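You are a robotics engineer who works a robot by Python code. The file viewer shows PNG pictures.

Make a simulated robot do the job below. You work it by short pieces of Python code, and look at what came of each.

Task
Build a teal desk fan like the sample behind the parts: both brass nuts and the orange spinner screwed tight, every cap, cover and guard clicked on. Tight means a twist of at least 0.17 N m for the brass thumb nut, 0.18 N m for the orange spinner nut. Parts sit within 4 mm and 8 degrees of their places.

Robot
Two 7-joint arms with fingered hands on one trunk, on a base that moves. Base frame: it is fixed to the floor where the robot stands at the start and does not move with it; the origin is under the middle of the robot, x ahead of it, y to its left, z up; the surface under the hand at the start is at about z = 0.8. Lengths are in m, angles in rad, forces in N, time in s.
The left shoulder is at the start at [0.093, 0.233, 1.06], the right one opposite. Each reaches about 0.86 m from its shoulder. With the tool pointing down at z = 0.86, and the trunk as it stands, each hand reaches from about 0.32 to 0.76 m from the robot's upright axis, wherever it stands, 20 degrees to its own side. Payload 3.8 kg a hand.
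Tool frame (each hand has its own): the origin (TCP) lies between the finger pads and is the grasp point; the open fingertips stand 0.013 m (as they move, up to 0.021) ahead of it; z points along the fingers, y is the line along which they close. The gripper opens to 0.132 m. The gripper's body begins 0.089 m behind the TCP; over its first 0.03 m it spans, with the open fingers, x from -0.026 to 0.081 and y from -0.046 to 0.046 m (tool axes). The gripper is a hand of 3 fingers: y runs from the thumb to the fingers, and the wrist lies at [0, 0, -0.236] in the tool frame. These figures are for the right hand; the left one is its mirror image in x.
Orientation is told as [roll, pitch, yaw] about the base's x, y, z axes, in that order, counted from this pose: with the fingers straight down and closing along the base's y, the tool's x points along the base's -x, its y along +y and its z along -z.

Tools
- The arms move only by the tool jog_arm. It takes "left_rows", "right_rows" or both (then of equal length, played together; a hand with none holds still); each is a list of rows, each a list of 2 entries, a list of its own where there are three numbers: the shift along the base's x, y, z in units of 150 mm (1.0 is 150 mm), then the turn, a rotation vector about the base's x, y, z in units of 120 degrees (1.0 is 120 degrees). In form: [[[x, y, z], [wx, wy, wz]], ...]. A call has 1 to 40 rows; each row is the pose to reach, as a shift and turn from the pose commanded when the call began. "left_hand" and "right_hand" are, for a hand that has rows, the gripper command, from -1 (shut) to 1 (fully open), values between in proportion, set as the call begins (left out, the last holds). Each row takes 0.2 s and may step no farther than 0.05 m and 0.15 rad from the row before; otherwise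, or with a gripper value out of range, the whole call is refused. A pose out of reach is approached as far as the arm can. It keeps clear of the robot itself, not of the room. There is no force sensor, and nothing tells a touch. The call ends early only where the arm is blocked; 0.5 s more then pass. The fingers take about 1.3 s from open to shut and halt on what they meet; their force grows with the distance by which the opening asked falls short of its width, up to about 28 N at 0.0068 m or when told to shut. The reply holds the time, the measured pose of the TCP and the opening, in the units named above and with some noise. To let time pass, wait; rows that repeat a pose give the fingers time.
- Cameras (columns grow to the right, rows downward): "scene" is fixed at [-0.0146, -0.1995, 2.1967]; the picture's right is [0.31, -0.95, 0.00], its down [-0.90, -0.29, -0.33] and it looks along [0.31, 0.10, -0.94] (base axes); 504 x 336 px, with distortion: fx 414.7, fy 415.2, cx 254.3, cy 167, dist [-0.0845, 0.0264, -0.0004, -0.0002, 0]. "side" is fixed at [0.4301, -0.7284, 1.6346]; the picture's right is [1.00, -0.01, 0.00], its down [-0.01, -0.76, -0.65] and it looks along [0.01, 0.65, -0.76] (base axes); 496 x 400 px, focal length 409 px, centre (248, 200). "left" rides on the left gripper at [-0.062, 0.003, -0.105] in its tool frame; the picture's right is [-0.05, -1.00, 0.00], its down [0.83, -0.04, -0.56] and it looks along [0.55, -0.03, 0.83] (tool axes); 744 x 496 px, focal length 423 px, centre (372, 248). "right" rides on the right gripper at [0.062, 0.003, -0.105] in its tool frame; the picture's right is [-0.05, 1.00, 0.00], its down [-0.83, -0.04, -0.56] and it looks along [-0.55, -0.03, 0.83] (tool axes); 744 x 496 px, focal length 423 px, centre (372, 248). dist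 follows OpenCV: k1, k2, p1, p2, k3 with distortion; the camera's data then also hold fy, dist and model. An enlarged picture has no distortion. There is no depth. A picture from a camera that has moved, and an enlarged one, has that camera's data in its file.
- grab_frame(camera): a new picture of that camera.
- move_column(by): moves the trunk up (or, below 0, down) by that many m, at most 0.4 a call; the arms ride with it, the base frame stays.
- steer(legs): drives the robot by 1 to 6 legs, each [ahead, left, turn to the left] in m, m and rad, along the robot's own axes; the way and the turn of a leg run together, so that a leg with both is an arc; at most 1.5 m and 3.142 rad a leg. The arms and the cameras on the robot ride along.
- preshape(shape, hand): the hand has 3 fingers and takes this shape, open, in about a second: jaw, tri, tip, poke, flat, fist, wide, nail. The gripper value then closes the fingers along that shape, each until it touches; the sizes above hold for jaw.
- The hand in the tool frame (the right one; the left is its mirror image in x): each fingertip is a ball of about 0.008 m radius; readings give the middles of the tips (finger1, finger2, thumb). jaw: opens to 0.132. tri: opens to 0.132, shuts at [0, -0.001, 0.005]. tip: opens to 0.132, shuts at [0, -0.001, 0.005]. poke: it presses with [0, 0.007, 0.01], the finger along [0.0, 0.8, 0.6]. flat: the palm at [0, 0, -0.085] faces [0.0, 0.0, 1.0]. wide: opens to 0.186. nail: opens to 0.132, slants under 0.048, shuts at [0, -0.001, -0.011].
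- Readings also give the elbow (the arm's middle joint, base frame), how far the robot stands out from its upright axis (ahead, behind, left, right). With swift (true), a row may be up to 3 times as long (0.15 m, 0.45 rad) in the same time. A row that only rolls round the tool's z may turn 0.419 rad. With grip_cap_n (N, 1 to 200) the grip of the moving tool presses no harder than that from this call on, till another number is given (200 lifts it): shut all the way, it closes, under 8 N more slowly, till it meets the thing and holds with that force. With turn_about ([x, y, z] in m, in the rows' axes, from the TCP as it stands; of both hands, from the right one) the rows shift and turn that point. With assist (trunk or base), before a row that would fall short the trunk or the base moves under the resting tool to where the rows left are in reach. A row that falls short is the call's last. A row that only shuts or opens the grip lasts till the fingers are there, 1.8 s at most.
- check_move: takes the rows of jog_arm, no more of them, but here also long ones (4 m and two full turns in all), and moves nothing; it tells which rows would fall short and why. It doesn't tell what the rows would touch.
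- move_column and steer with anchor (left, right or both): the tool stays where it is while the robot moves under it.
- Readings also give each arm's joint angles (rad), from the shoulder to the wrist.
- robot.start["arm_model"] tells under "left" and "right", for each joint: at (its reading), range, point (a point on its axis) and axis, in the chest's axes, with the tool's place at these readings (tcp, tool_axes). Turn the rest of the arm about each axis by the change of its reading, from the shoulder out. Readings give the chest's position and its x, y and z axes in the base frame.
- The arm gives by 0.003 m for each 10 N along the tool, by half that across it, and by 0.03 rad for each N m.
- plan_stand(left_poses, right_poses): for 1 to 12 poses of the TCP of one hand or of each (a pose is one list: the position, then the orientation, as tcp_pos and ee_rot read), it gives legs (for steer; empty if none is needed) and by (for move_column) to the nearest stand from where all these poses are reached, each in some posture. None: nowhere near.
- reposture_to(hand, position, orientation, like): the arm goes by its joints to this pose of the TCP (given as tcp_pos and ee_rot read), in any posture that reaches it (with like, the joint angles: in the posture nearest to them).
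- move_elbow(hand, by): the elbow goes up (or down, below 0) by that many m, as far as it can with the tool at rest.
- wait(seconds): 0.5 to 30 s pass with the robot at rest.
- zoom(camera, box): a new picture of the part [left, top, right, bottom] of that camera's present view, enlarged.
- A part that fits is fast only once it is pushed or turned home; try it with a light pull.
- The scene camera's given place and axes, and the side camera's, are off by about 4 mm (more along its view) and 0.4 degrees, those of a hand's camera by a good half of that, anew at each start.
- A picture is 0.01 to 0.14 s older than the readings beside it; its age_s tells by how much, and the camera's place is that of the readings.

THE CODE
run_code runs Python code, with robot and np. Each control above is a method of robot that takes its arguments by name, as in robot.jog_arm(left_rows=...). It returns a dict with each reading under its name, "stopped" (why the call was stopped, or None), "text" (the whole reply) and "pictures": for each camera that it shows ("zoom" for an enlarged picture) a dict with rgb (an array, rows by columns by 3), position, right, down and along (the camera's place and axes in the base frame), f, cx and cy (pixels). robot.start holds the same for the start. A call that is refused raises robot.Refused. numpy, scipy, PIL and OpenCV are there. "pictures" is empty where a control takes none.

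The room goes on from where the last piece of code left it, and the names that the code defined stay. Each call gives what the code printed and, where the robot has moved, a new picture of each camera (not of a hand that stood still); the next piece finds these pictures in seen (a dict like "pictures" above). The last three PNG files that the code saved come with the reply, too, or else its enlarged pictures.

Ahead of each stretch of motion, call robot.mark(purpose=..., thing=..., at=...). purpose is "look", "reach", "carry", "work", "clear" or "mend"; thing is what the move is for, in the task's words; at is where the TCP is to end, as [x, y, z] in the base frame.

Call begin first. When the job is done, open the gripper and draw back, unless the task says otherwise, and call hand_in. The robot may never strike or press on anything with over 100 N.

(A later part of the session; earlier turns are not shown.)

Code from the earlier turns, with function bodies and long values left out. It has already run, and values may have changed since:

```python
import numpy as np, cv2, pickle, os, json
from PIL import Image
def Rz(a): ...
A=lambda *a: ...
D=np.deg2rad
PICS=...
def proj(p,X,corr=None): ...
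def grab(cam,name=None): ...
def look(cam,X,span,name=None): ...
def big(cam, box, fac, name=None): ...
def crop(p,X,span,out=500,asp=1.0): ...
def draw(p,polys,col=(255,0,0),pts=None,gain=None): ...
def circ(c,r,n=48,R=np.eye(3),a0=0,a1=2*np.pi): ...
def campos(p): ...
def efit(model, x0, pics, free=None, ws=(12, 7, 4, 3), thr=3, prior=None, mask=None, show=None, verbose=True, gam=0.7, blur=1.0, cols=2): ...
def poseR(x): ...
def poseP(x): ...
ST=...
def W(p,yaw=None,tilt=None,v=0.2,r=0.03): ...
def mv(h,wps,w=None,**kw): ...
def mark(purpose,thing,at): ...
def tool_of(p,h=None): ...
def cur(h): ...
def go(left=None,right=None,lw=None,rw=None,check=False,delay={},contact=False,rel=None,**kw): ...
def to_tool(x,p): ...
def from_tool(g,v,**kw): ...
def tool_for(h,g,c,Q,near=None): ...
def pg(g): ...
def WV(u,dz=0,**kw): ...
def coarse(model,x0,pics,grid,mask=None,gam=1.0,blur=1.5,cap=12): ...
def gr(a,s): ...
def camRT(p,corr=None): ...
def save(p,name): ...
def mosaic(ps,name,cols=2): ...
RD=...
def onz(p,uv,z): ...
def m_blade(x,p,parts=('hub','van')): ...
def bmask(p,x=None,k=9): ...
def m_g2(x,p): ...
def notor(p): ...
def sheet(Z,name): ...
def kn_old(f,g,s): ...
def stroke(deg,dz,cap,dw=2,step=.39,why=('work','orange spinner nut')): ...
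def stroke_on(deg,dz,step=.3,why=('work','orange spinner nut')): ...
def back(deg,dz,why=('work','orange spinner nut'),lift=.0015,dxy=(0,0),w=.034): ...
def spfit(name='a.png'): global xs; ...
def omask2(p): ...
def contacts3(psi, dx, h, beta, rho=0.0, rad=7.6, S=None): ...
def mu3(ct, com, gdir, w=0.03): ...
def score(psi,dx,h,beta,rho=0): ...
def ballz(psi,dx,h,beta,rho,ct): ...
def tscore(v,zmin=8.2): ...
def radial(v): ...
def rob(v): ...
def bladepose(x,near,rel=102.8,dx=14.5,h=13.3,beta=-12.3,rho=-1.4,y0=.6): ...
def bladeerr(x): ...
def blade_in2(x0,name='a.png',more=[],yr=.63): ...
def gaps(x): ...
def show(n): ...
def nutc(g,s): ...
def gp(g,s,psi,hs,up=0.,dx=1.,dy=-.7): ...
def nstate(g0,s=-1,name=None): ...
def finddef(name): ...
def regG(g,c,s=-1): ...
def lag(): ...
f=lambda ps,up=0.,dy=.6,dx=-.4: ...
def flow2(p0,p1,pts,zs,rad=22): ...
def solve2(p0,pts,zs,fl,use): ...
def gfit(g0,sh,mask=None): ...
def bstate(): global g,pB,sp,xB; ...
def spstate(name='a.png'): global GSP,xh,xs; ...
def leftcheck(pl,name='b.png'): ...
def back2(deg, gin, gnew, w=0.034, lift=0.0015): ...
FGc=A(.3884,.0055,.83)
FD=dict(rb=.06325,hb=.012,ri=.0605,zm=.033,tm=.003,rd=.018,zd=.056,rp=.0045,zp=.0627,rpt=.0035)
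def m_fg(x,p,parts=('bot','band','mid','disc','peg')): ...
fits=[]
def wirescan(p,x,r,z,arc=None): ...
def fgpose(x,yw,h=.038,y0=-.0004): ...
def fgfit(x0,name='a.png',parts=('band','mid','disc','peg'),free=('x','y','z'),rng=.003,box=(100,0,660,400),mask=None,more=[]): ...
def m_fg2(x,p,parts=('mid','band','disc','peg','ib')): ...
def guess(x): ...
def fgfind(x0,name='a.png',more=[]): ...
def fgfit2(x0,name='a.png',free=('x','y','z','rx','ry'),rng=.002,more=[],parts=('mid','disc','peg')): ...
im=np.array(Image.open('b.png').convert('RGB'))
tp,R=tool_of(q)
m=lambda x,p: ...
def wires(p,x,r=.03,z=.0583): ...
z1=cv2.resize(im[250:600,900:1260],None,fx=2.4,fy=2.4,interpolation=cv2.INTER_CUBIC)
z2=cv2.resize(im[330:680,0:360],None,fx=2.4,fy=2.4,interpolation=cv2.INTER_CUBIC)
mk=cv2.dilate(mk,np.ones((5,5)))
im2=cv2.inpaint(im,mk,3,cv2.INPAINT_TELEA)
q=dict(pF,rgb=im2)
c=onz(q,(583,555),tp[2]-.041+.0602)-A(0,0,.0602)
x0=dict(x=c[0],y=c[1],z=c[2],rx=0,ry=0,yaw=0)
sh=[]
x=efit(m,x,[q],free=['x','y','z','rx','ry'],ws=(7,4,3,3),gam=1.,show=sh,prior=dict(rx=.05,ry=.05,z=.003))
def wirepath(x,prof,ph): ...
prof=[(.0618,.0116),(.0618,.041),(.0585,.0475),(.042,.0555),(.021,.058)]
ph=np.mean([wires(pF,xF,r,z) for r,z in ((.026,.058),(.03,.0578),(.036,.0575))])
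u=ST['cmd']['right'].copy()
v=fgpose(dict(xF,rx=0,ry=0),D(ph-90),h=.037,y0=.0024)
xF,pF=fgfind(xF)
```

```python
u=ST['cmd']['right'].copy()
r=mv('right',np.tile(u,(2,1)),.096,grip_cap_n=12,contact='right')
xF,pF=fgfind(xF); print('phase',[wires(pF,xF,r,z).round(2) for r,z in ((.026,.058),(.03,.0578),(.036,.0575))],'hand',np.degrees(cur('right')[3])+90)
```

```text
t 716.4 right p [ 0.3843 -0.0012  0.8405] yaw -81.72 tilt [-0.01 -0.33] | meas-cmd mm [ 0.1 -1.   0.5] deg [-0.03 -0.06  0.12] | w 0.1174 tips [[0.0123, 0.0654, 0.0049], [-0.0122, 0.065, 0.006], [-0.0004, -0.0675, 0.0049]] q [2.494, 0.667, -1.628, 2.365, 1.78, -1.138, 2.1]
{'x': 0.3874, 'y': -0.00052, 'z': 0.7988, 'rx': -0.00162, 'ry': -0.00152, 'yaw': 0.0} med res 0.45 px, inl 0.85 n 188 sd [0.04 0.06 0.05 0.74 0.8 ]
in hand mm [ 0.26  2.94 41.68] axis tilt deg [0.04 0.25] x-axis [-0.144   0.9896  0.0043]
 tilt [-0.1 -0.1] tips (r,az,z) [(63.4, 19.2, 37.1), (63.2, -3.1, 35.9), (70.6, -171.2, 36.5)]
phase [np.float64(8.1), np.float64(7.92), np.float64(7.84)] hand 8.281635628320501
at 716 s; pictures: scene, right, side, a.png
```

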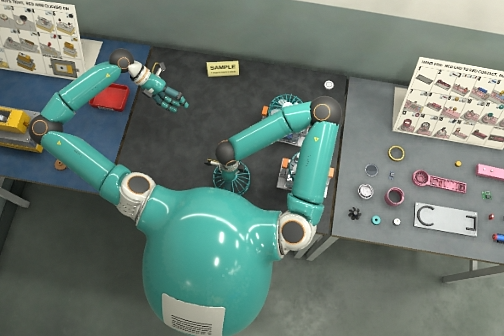

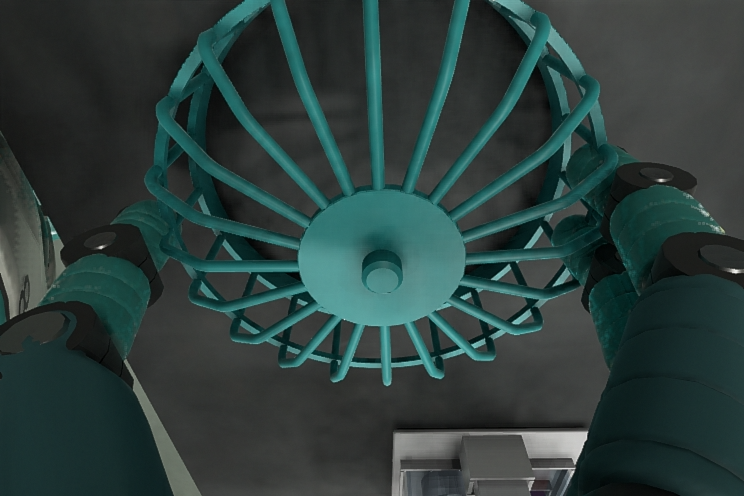

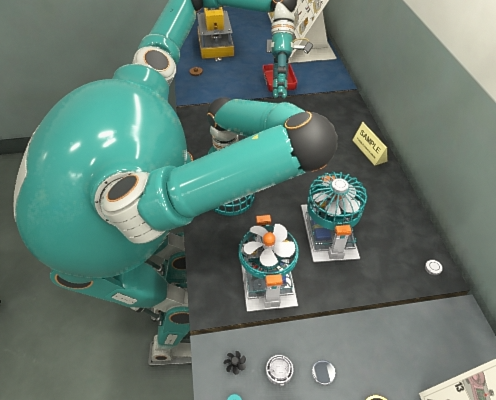

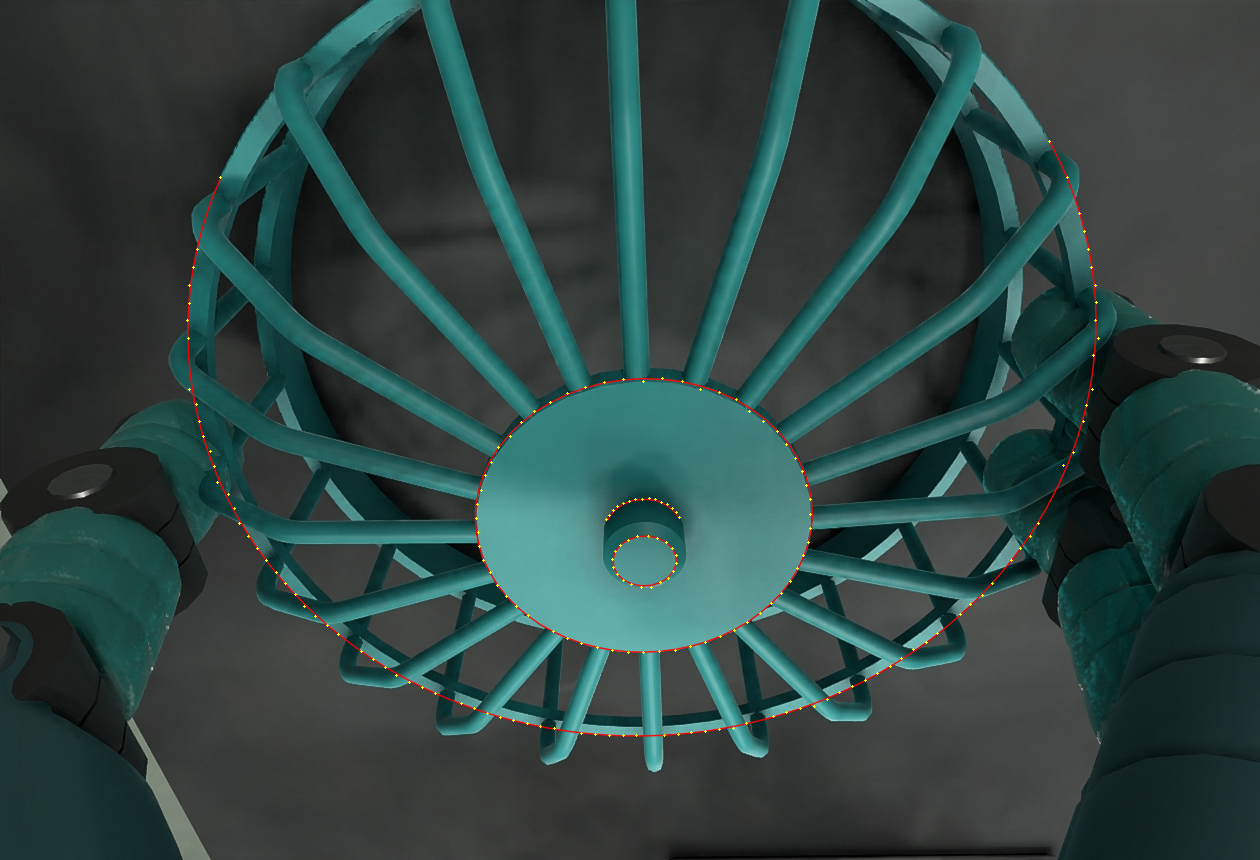

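```python
u=ST['cmd']['right'].copy(); mark('carry','front guard',A(.476,-.24,.944))
r=mv('right',np.array([u+A(0,0,z,0,0,0) for z in (.003,.010,.019,.025)]))
xF,pF=fgfind(dict(xF,z=xF['z']+.025)); PHF=np.mean([wires(pF,xF,r,z) for r,z in ((.026,.058),(.03,.0578),(.036,.0575))]); print('phase',PHF,'hand',np.degrees(cur('right')[3])+90)
# where the fan stands now, from the fixed side camera and the left camera
for cam,sp_ in (('side',.2),('left',.2)):
    p=look(cam,A(.476,-.24,.9),sp_); PICS['now_'+cam]=p
mosaic([PICS['now_side'],PICS['now_left']],'b.png')
```

```text
t 717.5 right p [ 0.3843 -0.0005  0.8648] yaw -81.67 tilt [ 0.06 -0.45] | meas-cmd mm [ 0.6 -1.2 -0.6] deg [ 0.07  0.04 -0.01] | w 0.1169 tips [[0.0123, 0.0654, 0.0049], [-0.0122, 0.065, 0.006], [0.0003, -0.0665, 0.0049]] q [2.527, 0.702, -1.576, 2.358, 1.859, -1.173, 2.059]
{'x': 0.38778, 'y': 0.00036, 'z': 0.82307, 'rx': -0.00378, 'ry': -0.00481, 'yaw': 0.0} med res 0.45 px, inl 0.80 n 184 sd [0.04 0.06 0.05 0.71 0.77]
in hand mm [ 0.33  3.21 41.75] axis tilt deg [0.24 0.22] x-axis [-0.1448  0.9895  0.0031]
 tilt [-0.2 -0.3] tips (r,az,z) [(63.2, 19.1, 37.1), (62.9, -3.3, 35.9), (69.9, -171.5, 36.6)]
phase 7.823218865456634 hand 8.326743869114537
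at 718 s; pictures: scene, right, side, a.png, b.png
```

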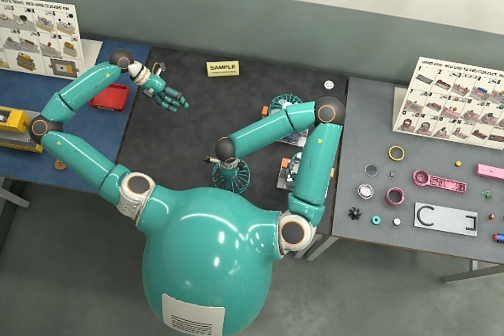

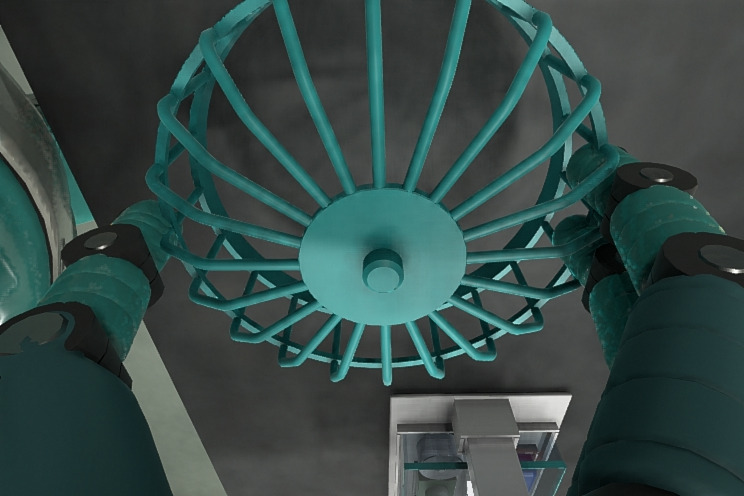

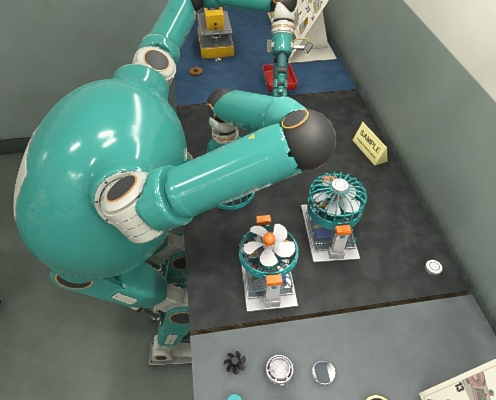

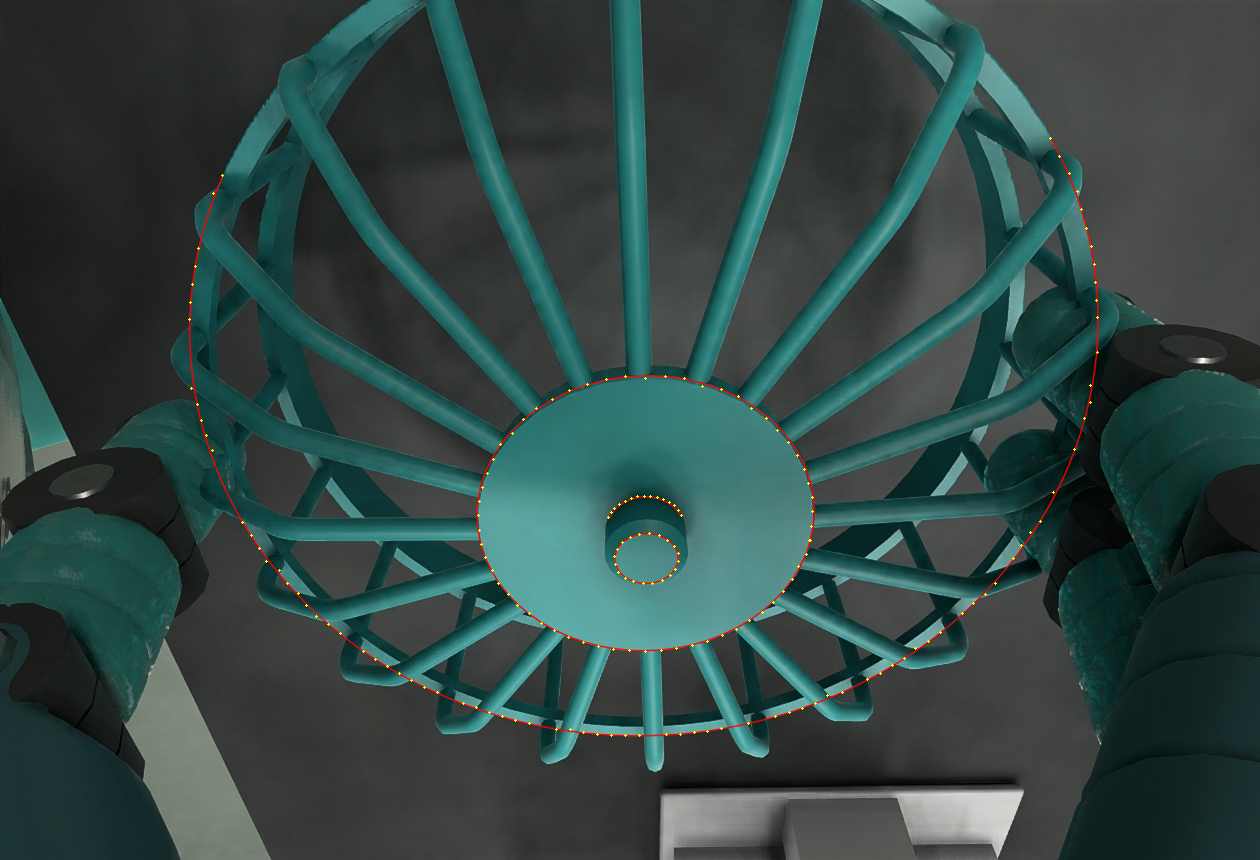

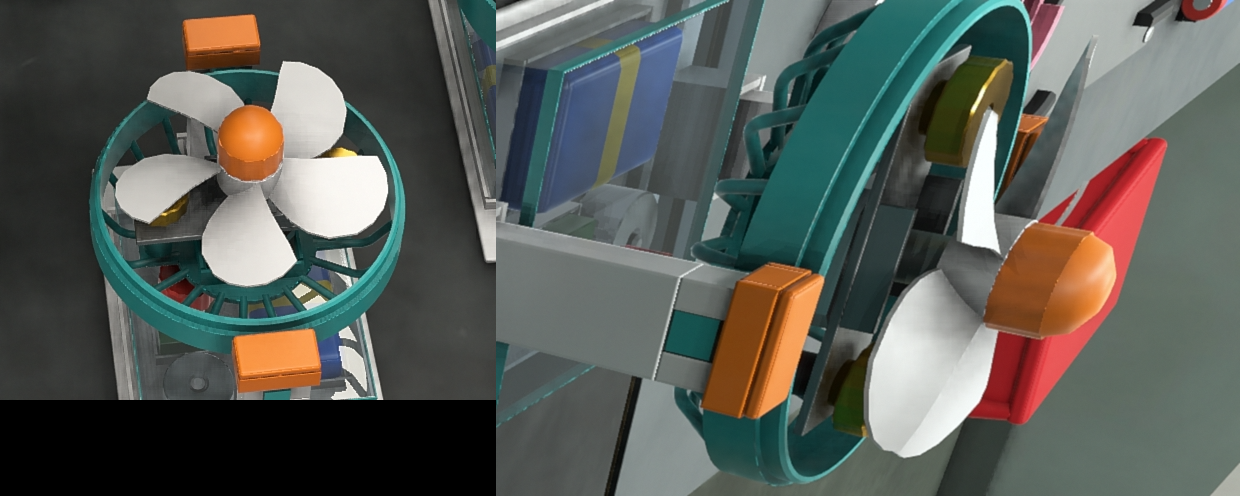

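```python
def m_band(x,p,parts=('ti','to','ib'),a0=1.15,a1=2.45):
    R=poseR(x); c=poseP(x); g=lambda k:x.get(k,FD[k]); w=R[:,2]; v=R.T@(campos(p)-c); a=p.setdefault('_vis',{}).setdefault('fgb',np.arctan2(v[1],v[0])); o=[]
    for s in (1,-1):
        if 'ti' in parts: o.append(circ(c+w*g('hb'),g('ri'),50,R,a+s*a0,a+s*3.1))
        if 'to' in parts: o.append(circ(c+w*g('hb'),g('rb'),50,R,a+s*a0,a+s*3.1))
        if 'ib' in parts: o.append(circ(c+w*g('zb'),g('rib'),50,R,a+s*.7,a+s*a1))
    return o
FD.update(zb=.002,hb=.0134,rib=.0606,ri=.0606)
sh=[]; x=efit(m_band,dict(xF,zb=.002,hb=.0134,rib=.0606,ri=.0606,rb=.06325),[pF],free=['hb','zb','rib','ri','rb'],ws=(5,4,3,3),gam=.8,show=sh,thr=2)
zz=look('right',poseP(xF)+A(.055,.02,.005),.04); zz2=look('right',poseP(xF)+A(-.055,.02,.005),.04)
mosaic(sh,'a.png'); mosaic([draw(z_,m_band(x,z_)) for z_ in (zz2,zz)],'b.png')
GFG=to_tool(xF,pF); u=ST['cmd']['right'].copy(); dyaw=D(5.5-PHF)
vh=tool_for('right',GFG,A(.476,-.2392,.9225),Rz(dyaw),u[3]); print(vh,np.degrees(vh[3:]))
wr=[W(u[:3]+A(.004,-.015,.10),v=.2,r=.04),W(A(.425,-.115,1.018),v=.22,r=.04),W(A(vh[0],vh[1],1.018),vh[3],vh[4:],v=.2,r=.012),WV(vh,v=.09)]
P=go(right=wr,check=True)['right']
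for a in P:
    x_=from_tool(GFG,a); print(poseP(x_).round(3),'to fan %.3f'%np.hypot(x_['x']-.476,x_['y']+.24))
```

```text
{'x': 0.38778, 'y': 0.00036, 'z': 0.82307, 'rx': -0.00378, 'ry': -0.00481, 'yaw': 0.0, 'zb': 0.00159, 'hb': 0.01238, 'rib': 0.06152, 'ri': 0.06152, 'rb': 0.06387} med res 0.22 px, inl 0.87 n 245 sd [0.12 0.11 0.04 0.07 0.07]
[ 0.4727 -0.2401  0.9642 -1.466   0.0046 -0.0033] [-83.9975   0.2657  -0.1888]
14 rows: every row is in reach
right fingertips at the last pose, as now bent (base frame): [[0.535, -0.222, 0.959], [0.538, -0.246, 0.959], [0.407, -0.248, 0.959]]
[ 0.388 -0.001  0.829] to fan 0.255
[ 0.389 -0.003  0.849] to fan 0.252
[ 0.39  -0.008  0.88 ] to fan 0.247
[ 0.394 -0.021  0.917] to fan 0.234
[ 0.405 -0.051  0.942] to fan 0.202
[ 0.418 -0.086  0.961] to fan 0.164
[ 0.432 -0.123  0.974] to fan 0.125
[ 0.446 -0.159  0.976] to fan 0.087
[ 0.459 -0.195  0.976] to fan 0.048
[ 0.471 -0.227  0.976] to fan 0.014
[ 0.476 -0.239  0.963] to fan 0.001
[ 0.476 -0.239  0.945] to fan 0.001
[ 0.476 -0.239  0.929] to fan 0.001
[ 0.476 -0.239  0.922] to fan 0.001
at 718 s; pictures: scene, side, a.png, b.png
```

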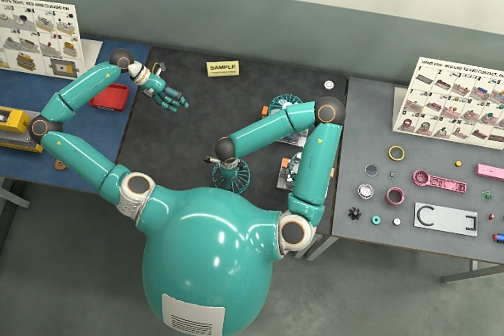

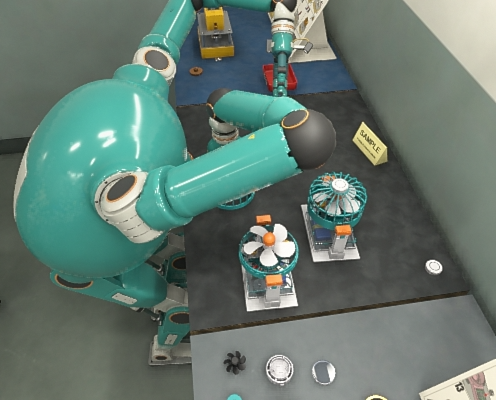

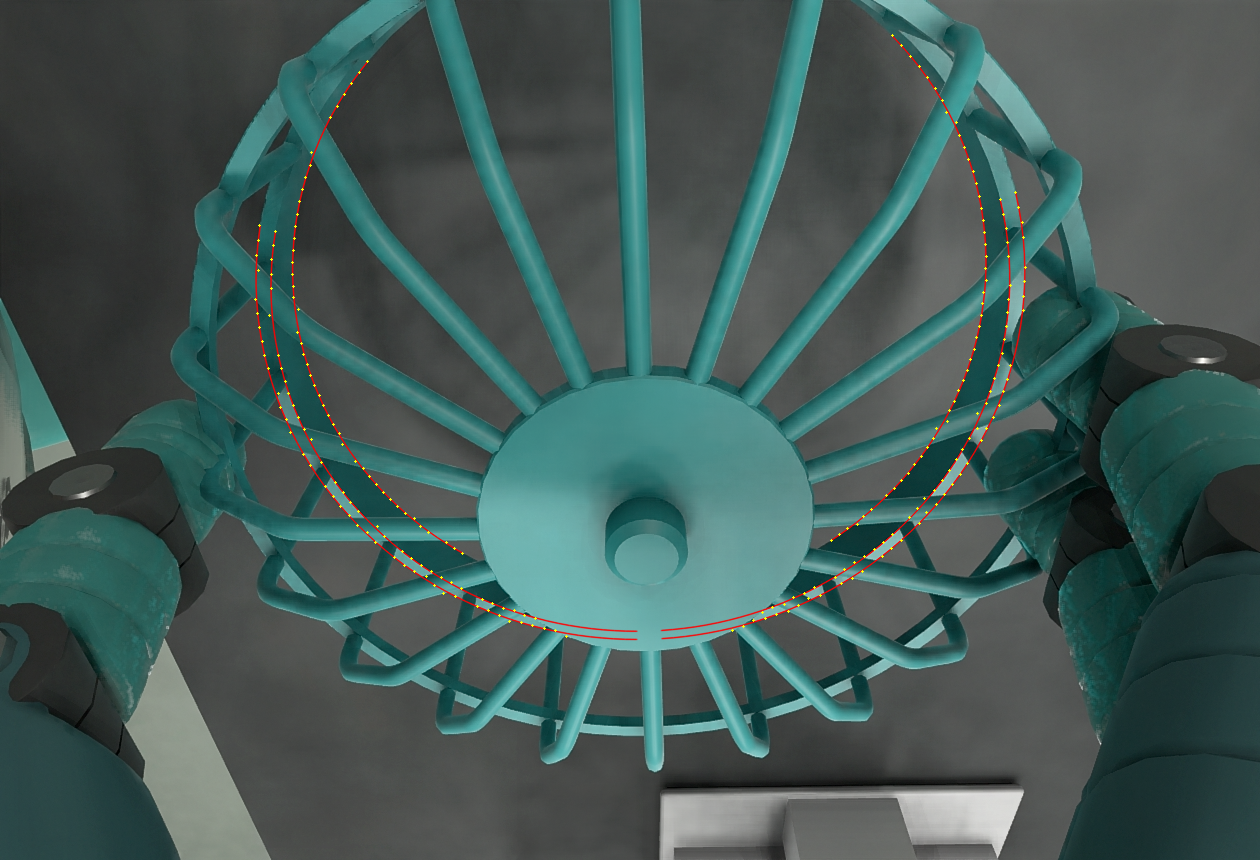

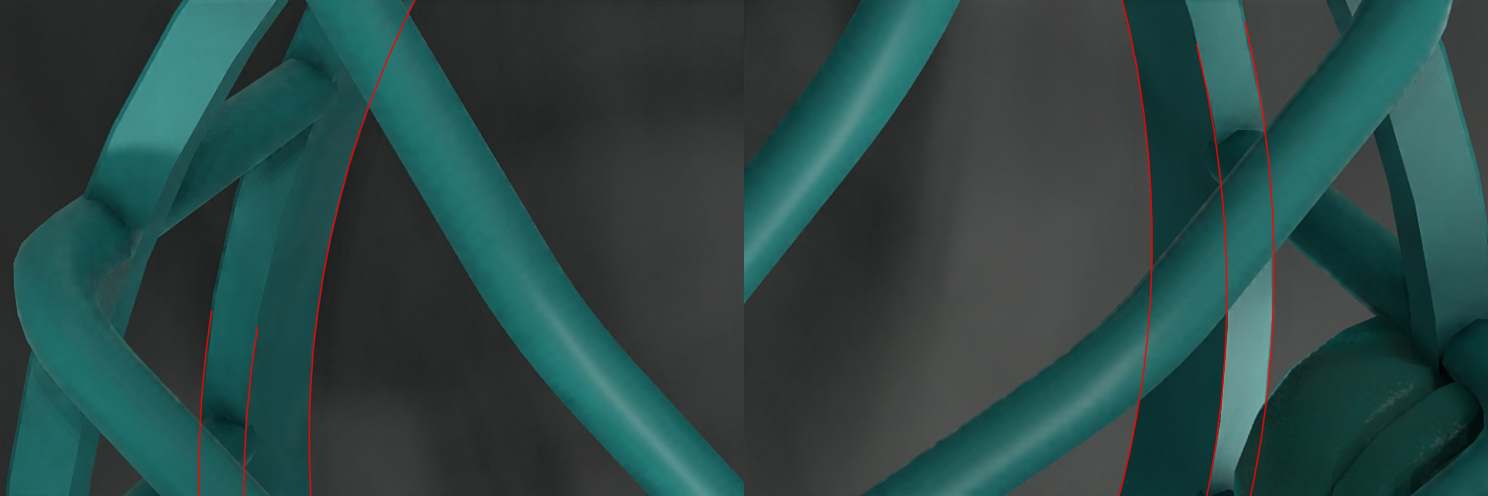

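```python
FD.update(zb=.0016,hb=.0124,rib=.0615,ri=.0615); FDB=dict(rb=.06387)
r=mv('right',P)
xF,pF=fgfind(from_tool(GFG,cur('right')),more=[look('left',A(.476,-.24,.915),.17)]); GFG=to_tool(xF,pF)
save(pF,'b.png'); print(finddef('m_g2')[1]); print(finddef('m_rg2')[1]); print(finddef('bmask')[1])
```

```text
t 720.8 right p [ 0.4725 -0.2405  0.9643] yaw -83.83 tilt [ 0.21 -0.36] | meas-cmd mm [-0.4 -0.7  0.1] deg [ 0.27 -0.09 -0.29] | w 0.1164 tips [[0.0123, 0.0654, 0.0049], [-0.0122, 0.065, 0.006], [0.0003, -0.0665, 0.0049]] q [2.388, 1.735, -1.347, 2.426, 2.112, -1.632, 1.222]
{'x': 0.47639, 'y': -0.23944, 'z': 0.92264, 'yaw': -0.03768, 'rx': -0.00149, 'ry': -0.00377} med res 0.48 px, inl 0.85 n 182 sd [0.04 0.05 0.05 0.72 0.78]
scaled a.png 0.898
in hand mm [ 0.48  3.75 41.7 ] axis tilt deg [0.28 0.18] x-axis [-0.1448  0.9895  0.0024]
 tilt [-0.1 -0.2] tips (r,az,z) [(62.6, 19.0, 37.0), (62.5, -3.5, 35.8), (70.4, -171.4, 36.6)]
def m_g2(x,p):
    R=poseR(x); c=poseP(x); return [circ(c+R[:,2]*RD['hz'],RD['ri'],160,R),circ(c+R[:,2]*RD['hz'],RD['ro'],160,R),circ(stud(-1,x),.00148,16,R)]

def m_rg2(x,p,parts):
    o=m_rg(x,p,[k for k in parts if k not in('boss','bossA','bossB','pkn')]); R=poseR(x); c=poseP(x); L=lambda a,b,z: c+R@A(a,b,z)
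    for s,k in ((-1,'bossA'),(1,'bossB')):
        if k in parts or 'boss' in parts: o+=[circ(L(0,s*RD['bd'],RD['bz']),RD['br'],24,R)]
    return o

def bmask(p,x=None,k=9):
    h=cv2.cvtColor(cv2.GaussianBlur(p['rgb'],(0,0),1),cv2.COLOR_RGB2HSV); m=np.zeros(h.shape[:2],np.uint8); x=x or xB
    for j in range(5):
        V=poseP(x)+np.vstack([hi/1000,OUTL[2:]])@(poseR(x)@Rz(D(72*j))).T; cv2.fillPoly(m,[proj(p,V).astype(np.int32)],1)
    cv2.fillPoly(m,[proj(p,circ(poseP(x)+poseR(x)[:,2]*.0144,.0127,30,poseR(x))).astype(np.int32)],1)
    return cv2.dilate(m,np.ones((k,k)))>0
at 721 s; pictures: scene, right, side, a.png, b.png
```

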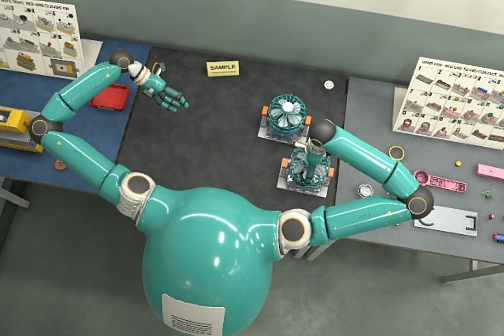

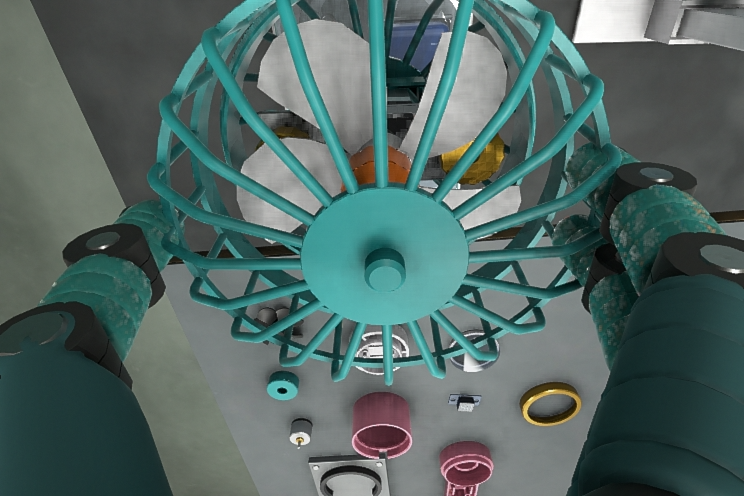

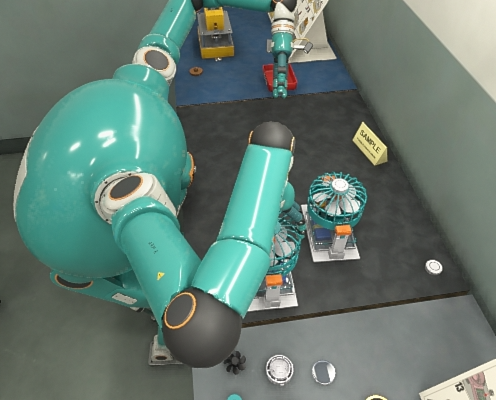

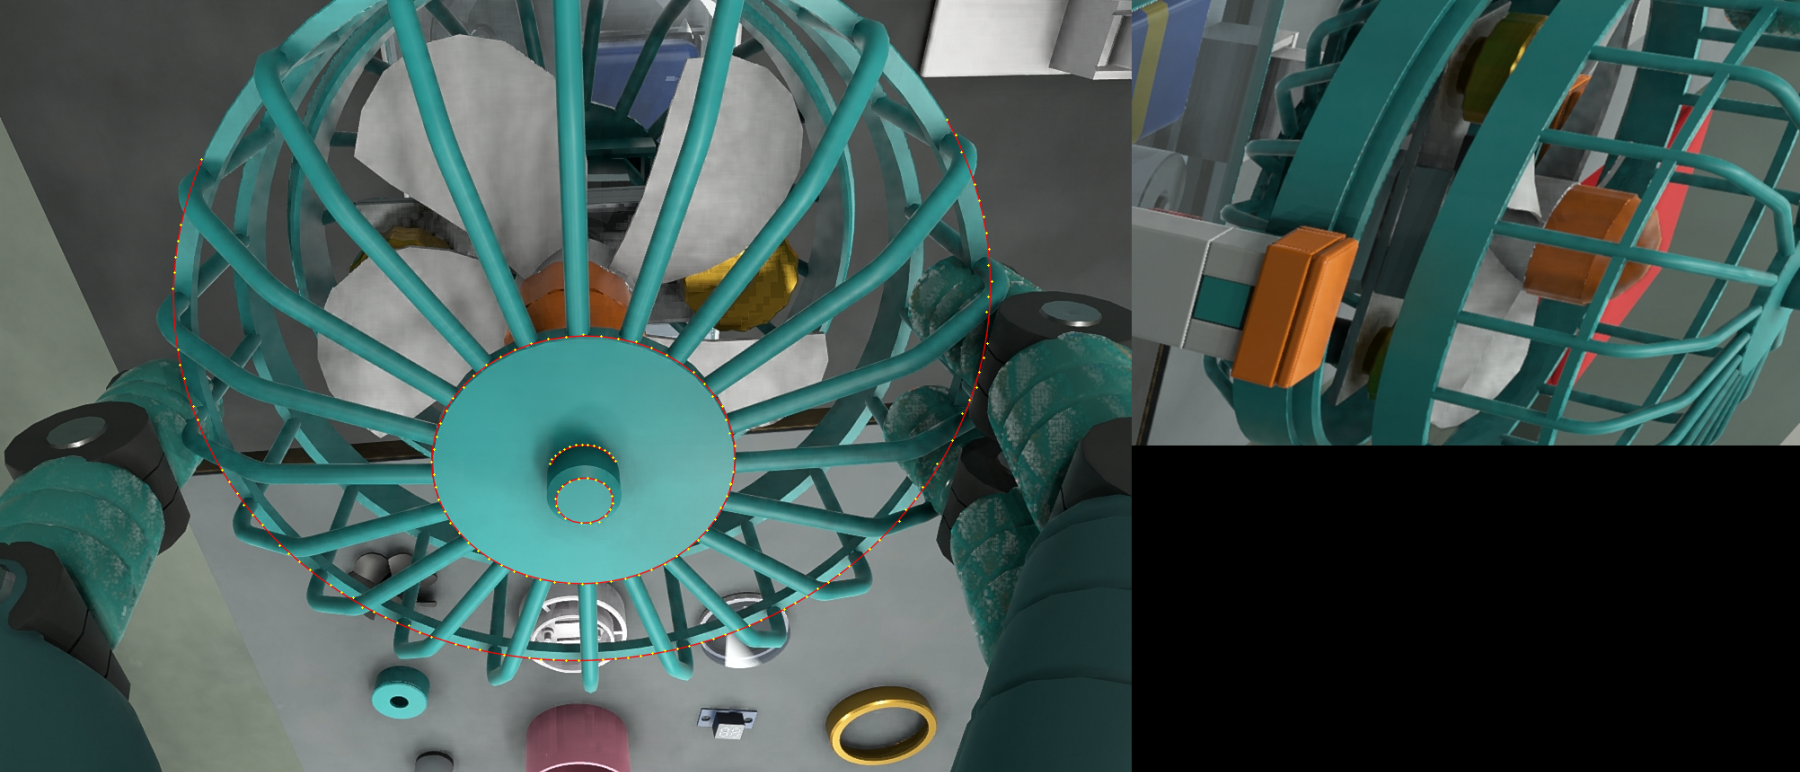

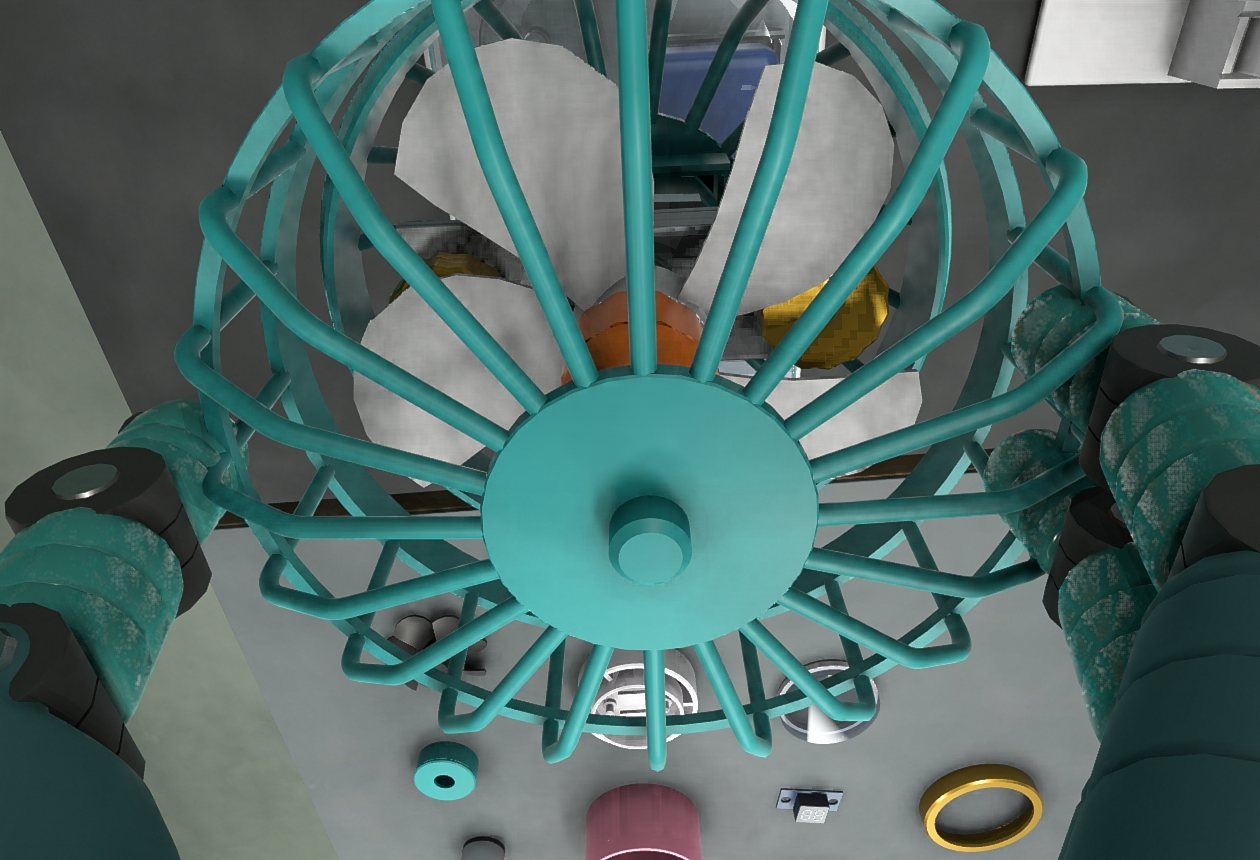

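```python
PROF=[(.0622,.0124),(.0622,.043),(.0598,.049),(.042,.0565),(.021,.058)]
def fgmask(p,x,ph,k=1.):
    m=np.zeros(p['rgb'].shape[:2],np.uint8); R=poseR(dict(x,yaw=0)); c=poseP(x); cp=campos(p)
    for Wp in wirepath(dict(x,yaw=0),PROF,ph):
        uv=proj(p,Wp); 
        for i in range(len(Wp)-1): cv2.line(m,tuple(uv[i].astype(int)),tuple(uv[i+1].astype(int)),1,int(k*.0046*p['f']/max((Wp[i:i+2].mean(0)-cp)@camRT(p)[0][:,2],.03)))
    for r0,z0,r1,z1 in ((.0612,.0012,.0612,.0128),(.0612,.0128,.0643,.0128),(.0643,.0012,.0643,.0128),(.060,.0395,.0638,.0395),(.060,.036,.060,.0395),(.0638,.036,.0638,.0395)):
        a=proj(p,circ(c+R[:,2]*z0,r0,72,R)); b=proj(p,circ(c+R[:,2]*z1,r1,72,R))
        for i in range(72): cv2.fillConvexPoly(m,np.array([a[i],a[i+1],b[i+1],b[i]]).astype(np.int32),1)
    cv2.fillConvexPoly(m,proj(p,circ(c+R[:,2]*.0602,.0222,40,R)).astype(np.int32),1)
    return cv2.dilate(m,np.ones((3,3)))>0
def lipfit(xF,pF,g0,name='a.png',free=('x','y')):
    ph=np.mean([wires(pF,dict(xF,yaw=0),r,z) for r,z in ((.026,.058),(.03,.0578))]) if 0 else np.degrees(cur('right')[3])+90-.5
    xb=dict(x=g0['x'],y=g0['y'],z=.9205,yaw=D(28.1),rx=0,ry=0); mk=fgmask(pF,xF,ph); sh=[]
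    xb=coarse(lambda x,p:m_blade(x,p,('van',)),xb,[pF],dict(x=gr(.003,.0003),y=gr(.003,.0003),yaw=gr(.06,.015)),lambda p:mk,gam=1.)
    xb=efit(lambda x,p:m_blade(x,p,('van',)),xb,[pF],free=['x','y','z','yaw','rx','ry'],ws=(5,3,3),mask=lambda p:mk,gam=1.,prior=dict(z=.001,rx=.01,ry=.02))
    mk2=mk|bmask(pF,xb,5); m=lambda x,p:m_g2(x,p)[:2]
    g=coarse(m,dict(g0,rx=xb['rx']*.5,ry=xb['ry']),[pF],dict(x=gr(.003,.0002),y=gr(.003,.0002)),lambda p:mk2,gam=1.)
    g=efit(m,g,[pF],free=list(free),ws=(4,3,3),mask=lambda p:mk2,show=sh,gam=.8,prior=dict(z=.001),thr=2)
    b=efit(m_band,dict(xF,**FDB),[pF],free=['x','y'],ws=(3,3),gam=.8,thr=2,verbose=False); bot=poseP(b)+poseR(b)[:,2]*FD['zb']; top=poseP(g)+poseR(g)[:,2]*RD['hz']
    print('band bottom - lip top mm',((bot-top)*1000).round(2),'by blade',((bot-poseP(xb))*1000).round(2),'tilt front',np.degrees([xF['rx'],xF['ry']]).round(2),'rear',np.degrees([xb['rx'],xb['ry']]).round(2))
    if name: save(draw(sh[0],m_band(dict(b),pF),(0,255,0)),name)
    return g,xb,bot,top
GR=dict(x=.476,y=-.2392,z=.8705,yaw=1.676,rx=0,ry=0)
g,xb_,bot,top=lipfit(xF,pF,GR,free=('x','y','z'))
def seamfit(cam,name='b.png',g0=None,span=.17,x0=None):
    p=look(cam,A(.476,-.24,.91),span) if cam!='left' else big('left',[560,0,744,170],4); sh=[]
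    def arcs(c,R,lst,p,b=1.2):
        v=R.T@(campos(p)-c); a=p.setdefault('_vis',{}).setdefault('az',np.arctan2(v[1],v[0])); return [circ(c+R[:,2]*z,r,60,R,a-b,a+b) for r,z in lst]
    mr=lambda x,p:arcs(poseP(x),poseR(x),[(RD['rm'],RD['zb']),(RD['rm'],RD['zs']),(RD['ro'],RD['hz'])],p)
    mf=lambda x,p:arcs(poseP(x),poseR(x),[(.06387,.0016),(.06387,.0124),(.0615,.0124),(.0603,.0389)],p)
    orange=lambda p:cv2.dilate(notor(p),np.ones((9,9)))>0
    a=coarse(mr,dict(g0 or g),[p],dict(x=gr(.006,.0003),z=gr(.004,.0003)),orange,gam=1.); a=efit(mr,a,[p],free=['x','z','ry'],ws=(4,3,3),mask=orange,gam=1.,show=sh,verbose=False,prior=dict(ry=.02),thr=1.5)
    d=poseP(a)-poseP(g0 or g); b0=dict(x0 or xF); b0.update(x=b0['x']+d[0],z=b0['z']+d[2])
    b=coarse(mf,b0,[p],dict(x=gr(.003,.0002),z=gr(.003,.0002)),orange,gam=1.); b=efit(mf,b,[p],free=['x','z','ry'],ws=(4,3,3),mask=orange,gam=1.,show=sh,verbose=False,prior=dict(ry=.02),thr=1.5)
    print(cam,'band bottom - lip top',((poseP(b)+poseR(b)[:,2]*.0016-poseP(a)-poseR(a)[:,2]*RD['hz'])*1000).round(2),'ry front %.2f rear %.2f'%(np.degrees(b['ry']),np.degrees(a['ry']))); mosaic(sh,name); return a,b
_=seamfit('left')
```

```text
{'x': 0.47596, 'y': -0.23951, 'z': 0.92021, 'yaw': 0.49144, 'rx': 0.00597, 'ry': 0.00374} med res 0.38 px, inl 0.86 n 93 sd [0.03 0.05 0.12 1.13 4.73 3.81]
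{'x': 0.4756, 'y': -0.23974, 'z': 0.87081, 'yaw': 1.676, 'rx': 0.00299, 'ry': 0.00374} med res 0.38 px, inl 0.82 n 72 sd [0.03 0.06 0.13]
band bottom - lip top mm [ 0.65  0.38 16.14] by blade [0.43 0.04 4.03] tilt front [-0.09 -0.22] rear [0.34 0.21]
left band bottom - lip top [ 1.02  0.41 15.28] ry front -0.17 rear 0.42
at 721 s; pictures: a.png, b.png
```

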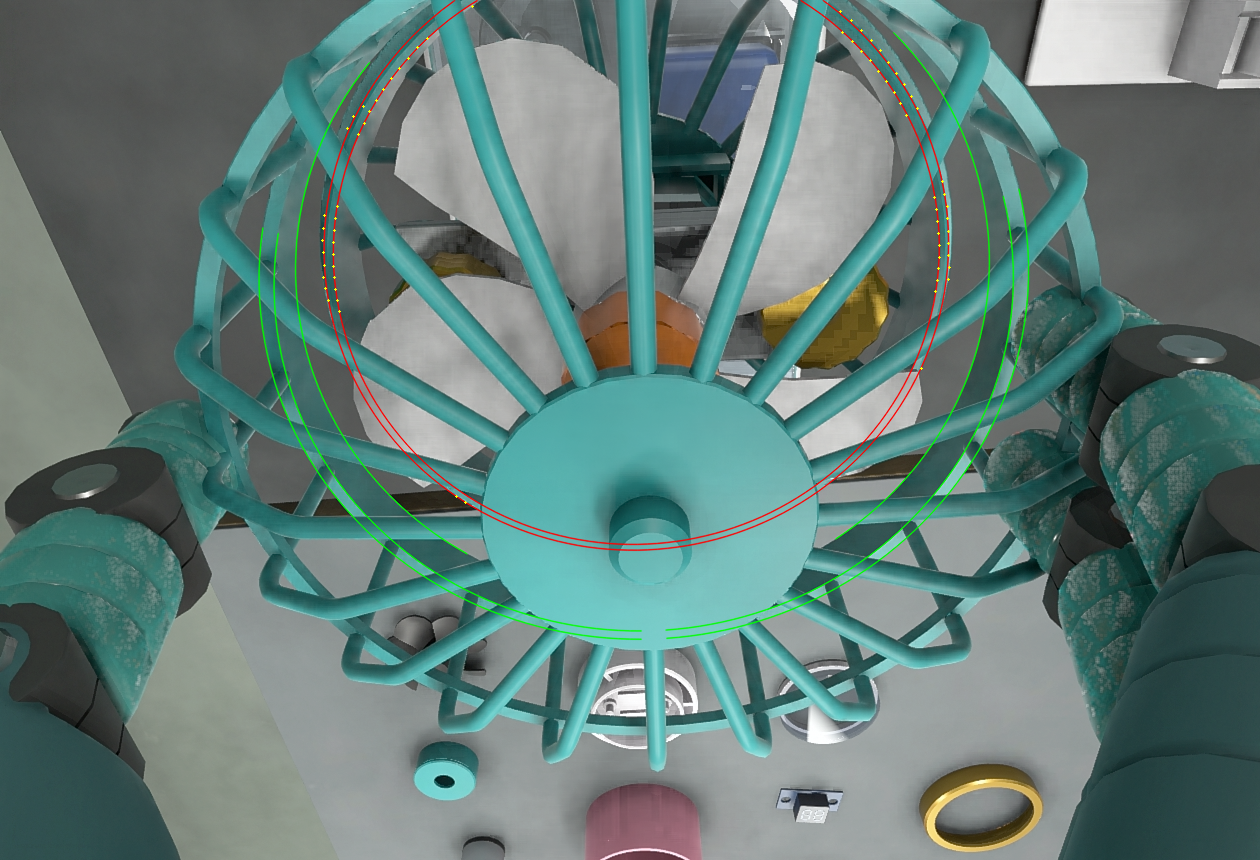

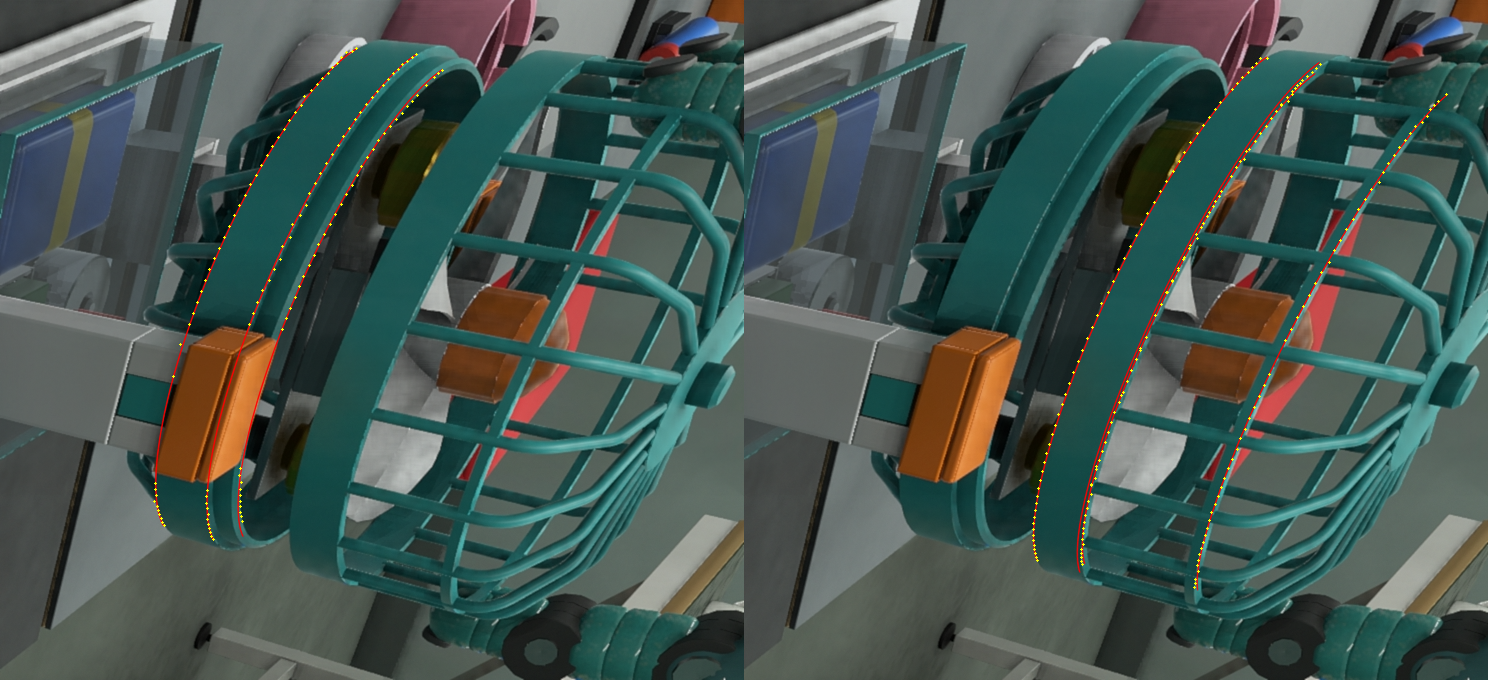

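```python
grab('right');grab('left');grab('side')
xF,pF=fgfind(from_tool(GFG,cur('right')),name=None)
g,xb_,bot,top=lipfit(xF,pF,g,free=('x','y','z'))
a_,b_=seamfit('left')
print(xF,g)
```

```text
{'x': 0.4764, 'y': -0.23944, 'z': 0.92265, 'yaw': -0.03768, 'rx': -0.0015, 'ry': -0.00387} med res 0.46 px, inl 0.86 n 182 sd [0.04 0.06 0.05 0.72 0.79]
in hand mm [ 0.48  3.76 41.69] axis tilt deg [0.28 0.17] x-axis [-0.1448  0.9895  0.0023]
 tilt [-0.1 -0.2] tips (r,az,z) [(62.6, 19.0, 37.0), (62.5, -3.6, 35.8), (70.4, -171.4, 36.6)]
{'x': 0.47596, 'y': -0.23951, 'z': 0.9202, 'yaw': 0.49151, 'rx': 0.00594, 'ry': 0.00407} med res 0.35 px, inl 0.85 n 93 sd [0.03 0.05 0.12 1.12 4.73 3.78]
{'x': 0.47559, 'y': -0.23973, 'z': 0.87082, 'yaw': 1.676, 'rx': 0.00297, 'ry': 0.00407} med res 0.39 px, inl 0.83 n 72 sd [0.03 0.07 0.13]
band bottom - lip top mm [ 0.65  0.37 16.14] by blade [0.43 0.03 4.05] tilt front [-0.09 -0.22] rear [0.34 0.23]
left band bottom - lip top [ 1.09  0.41 15.28] ry front -0.19 rear 0.41
{'x': np.float64(0.4763979192134288), 'y': np.float64(-0.23943507228097277), 'z': np.float64(0.9226467017274375), 'yaw': np.float64(-0.03768221970930928), 'rx': np.float64(-0.0015035724538005394), 'ry': np.float64(-0.003868827578111361)} {'x': np.float64(0.47559314872291963), 'y': np.float64(-0.23973151709174362), 'z': np.float64(0.8708190415632415), 'yaw': 1.676, 'rx': np.float64(0.0029701775563072924), 'ry': np.float64(0.004068576674076216)}
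at 721 s; pictures: a.png, b.png
```

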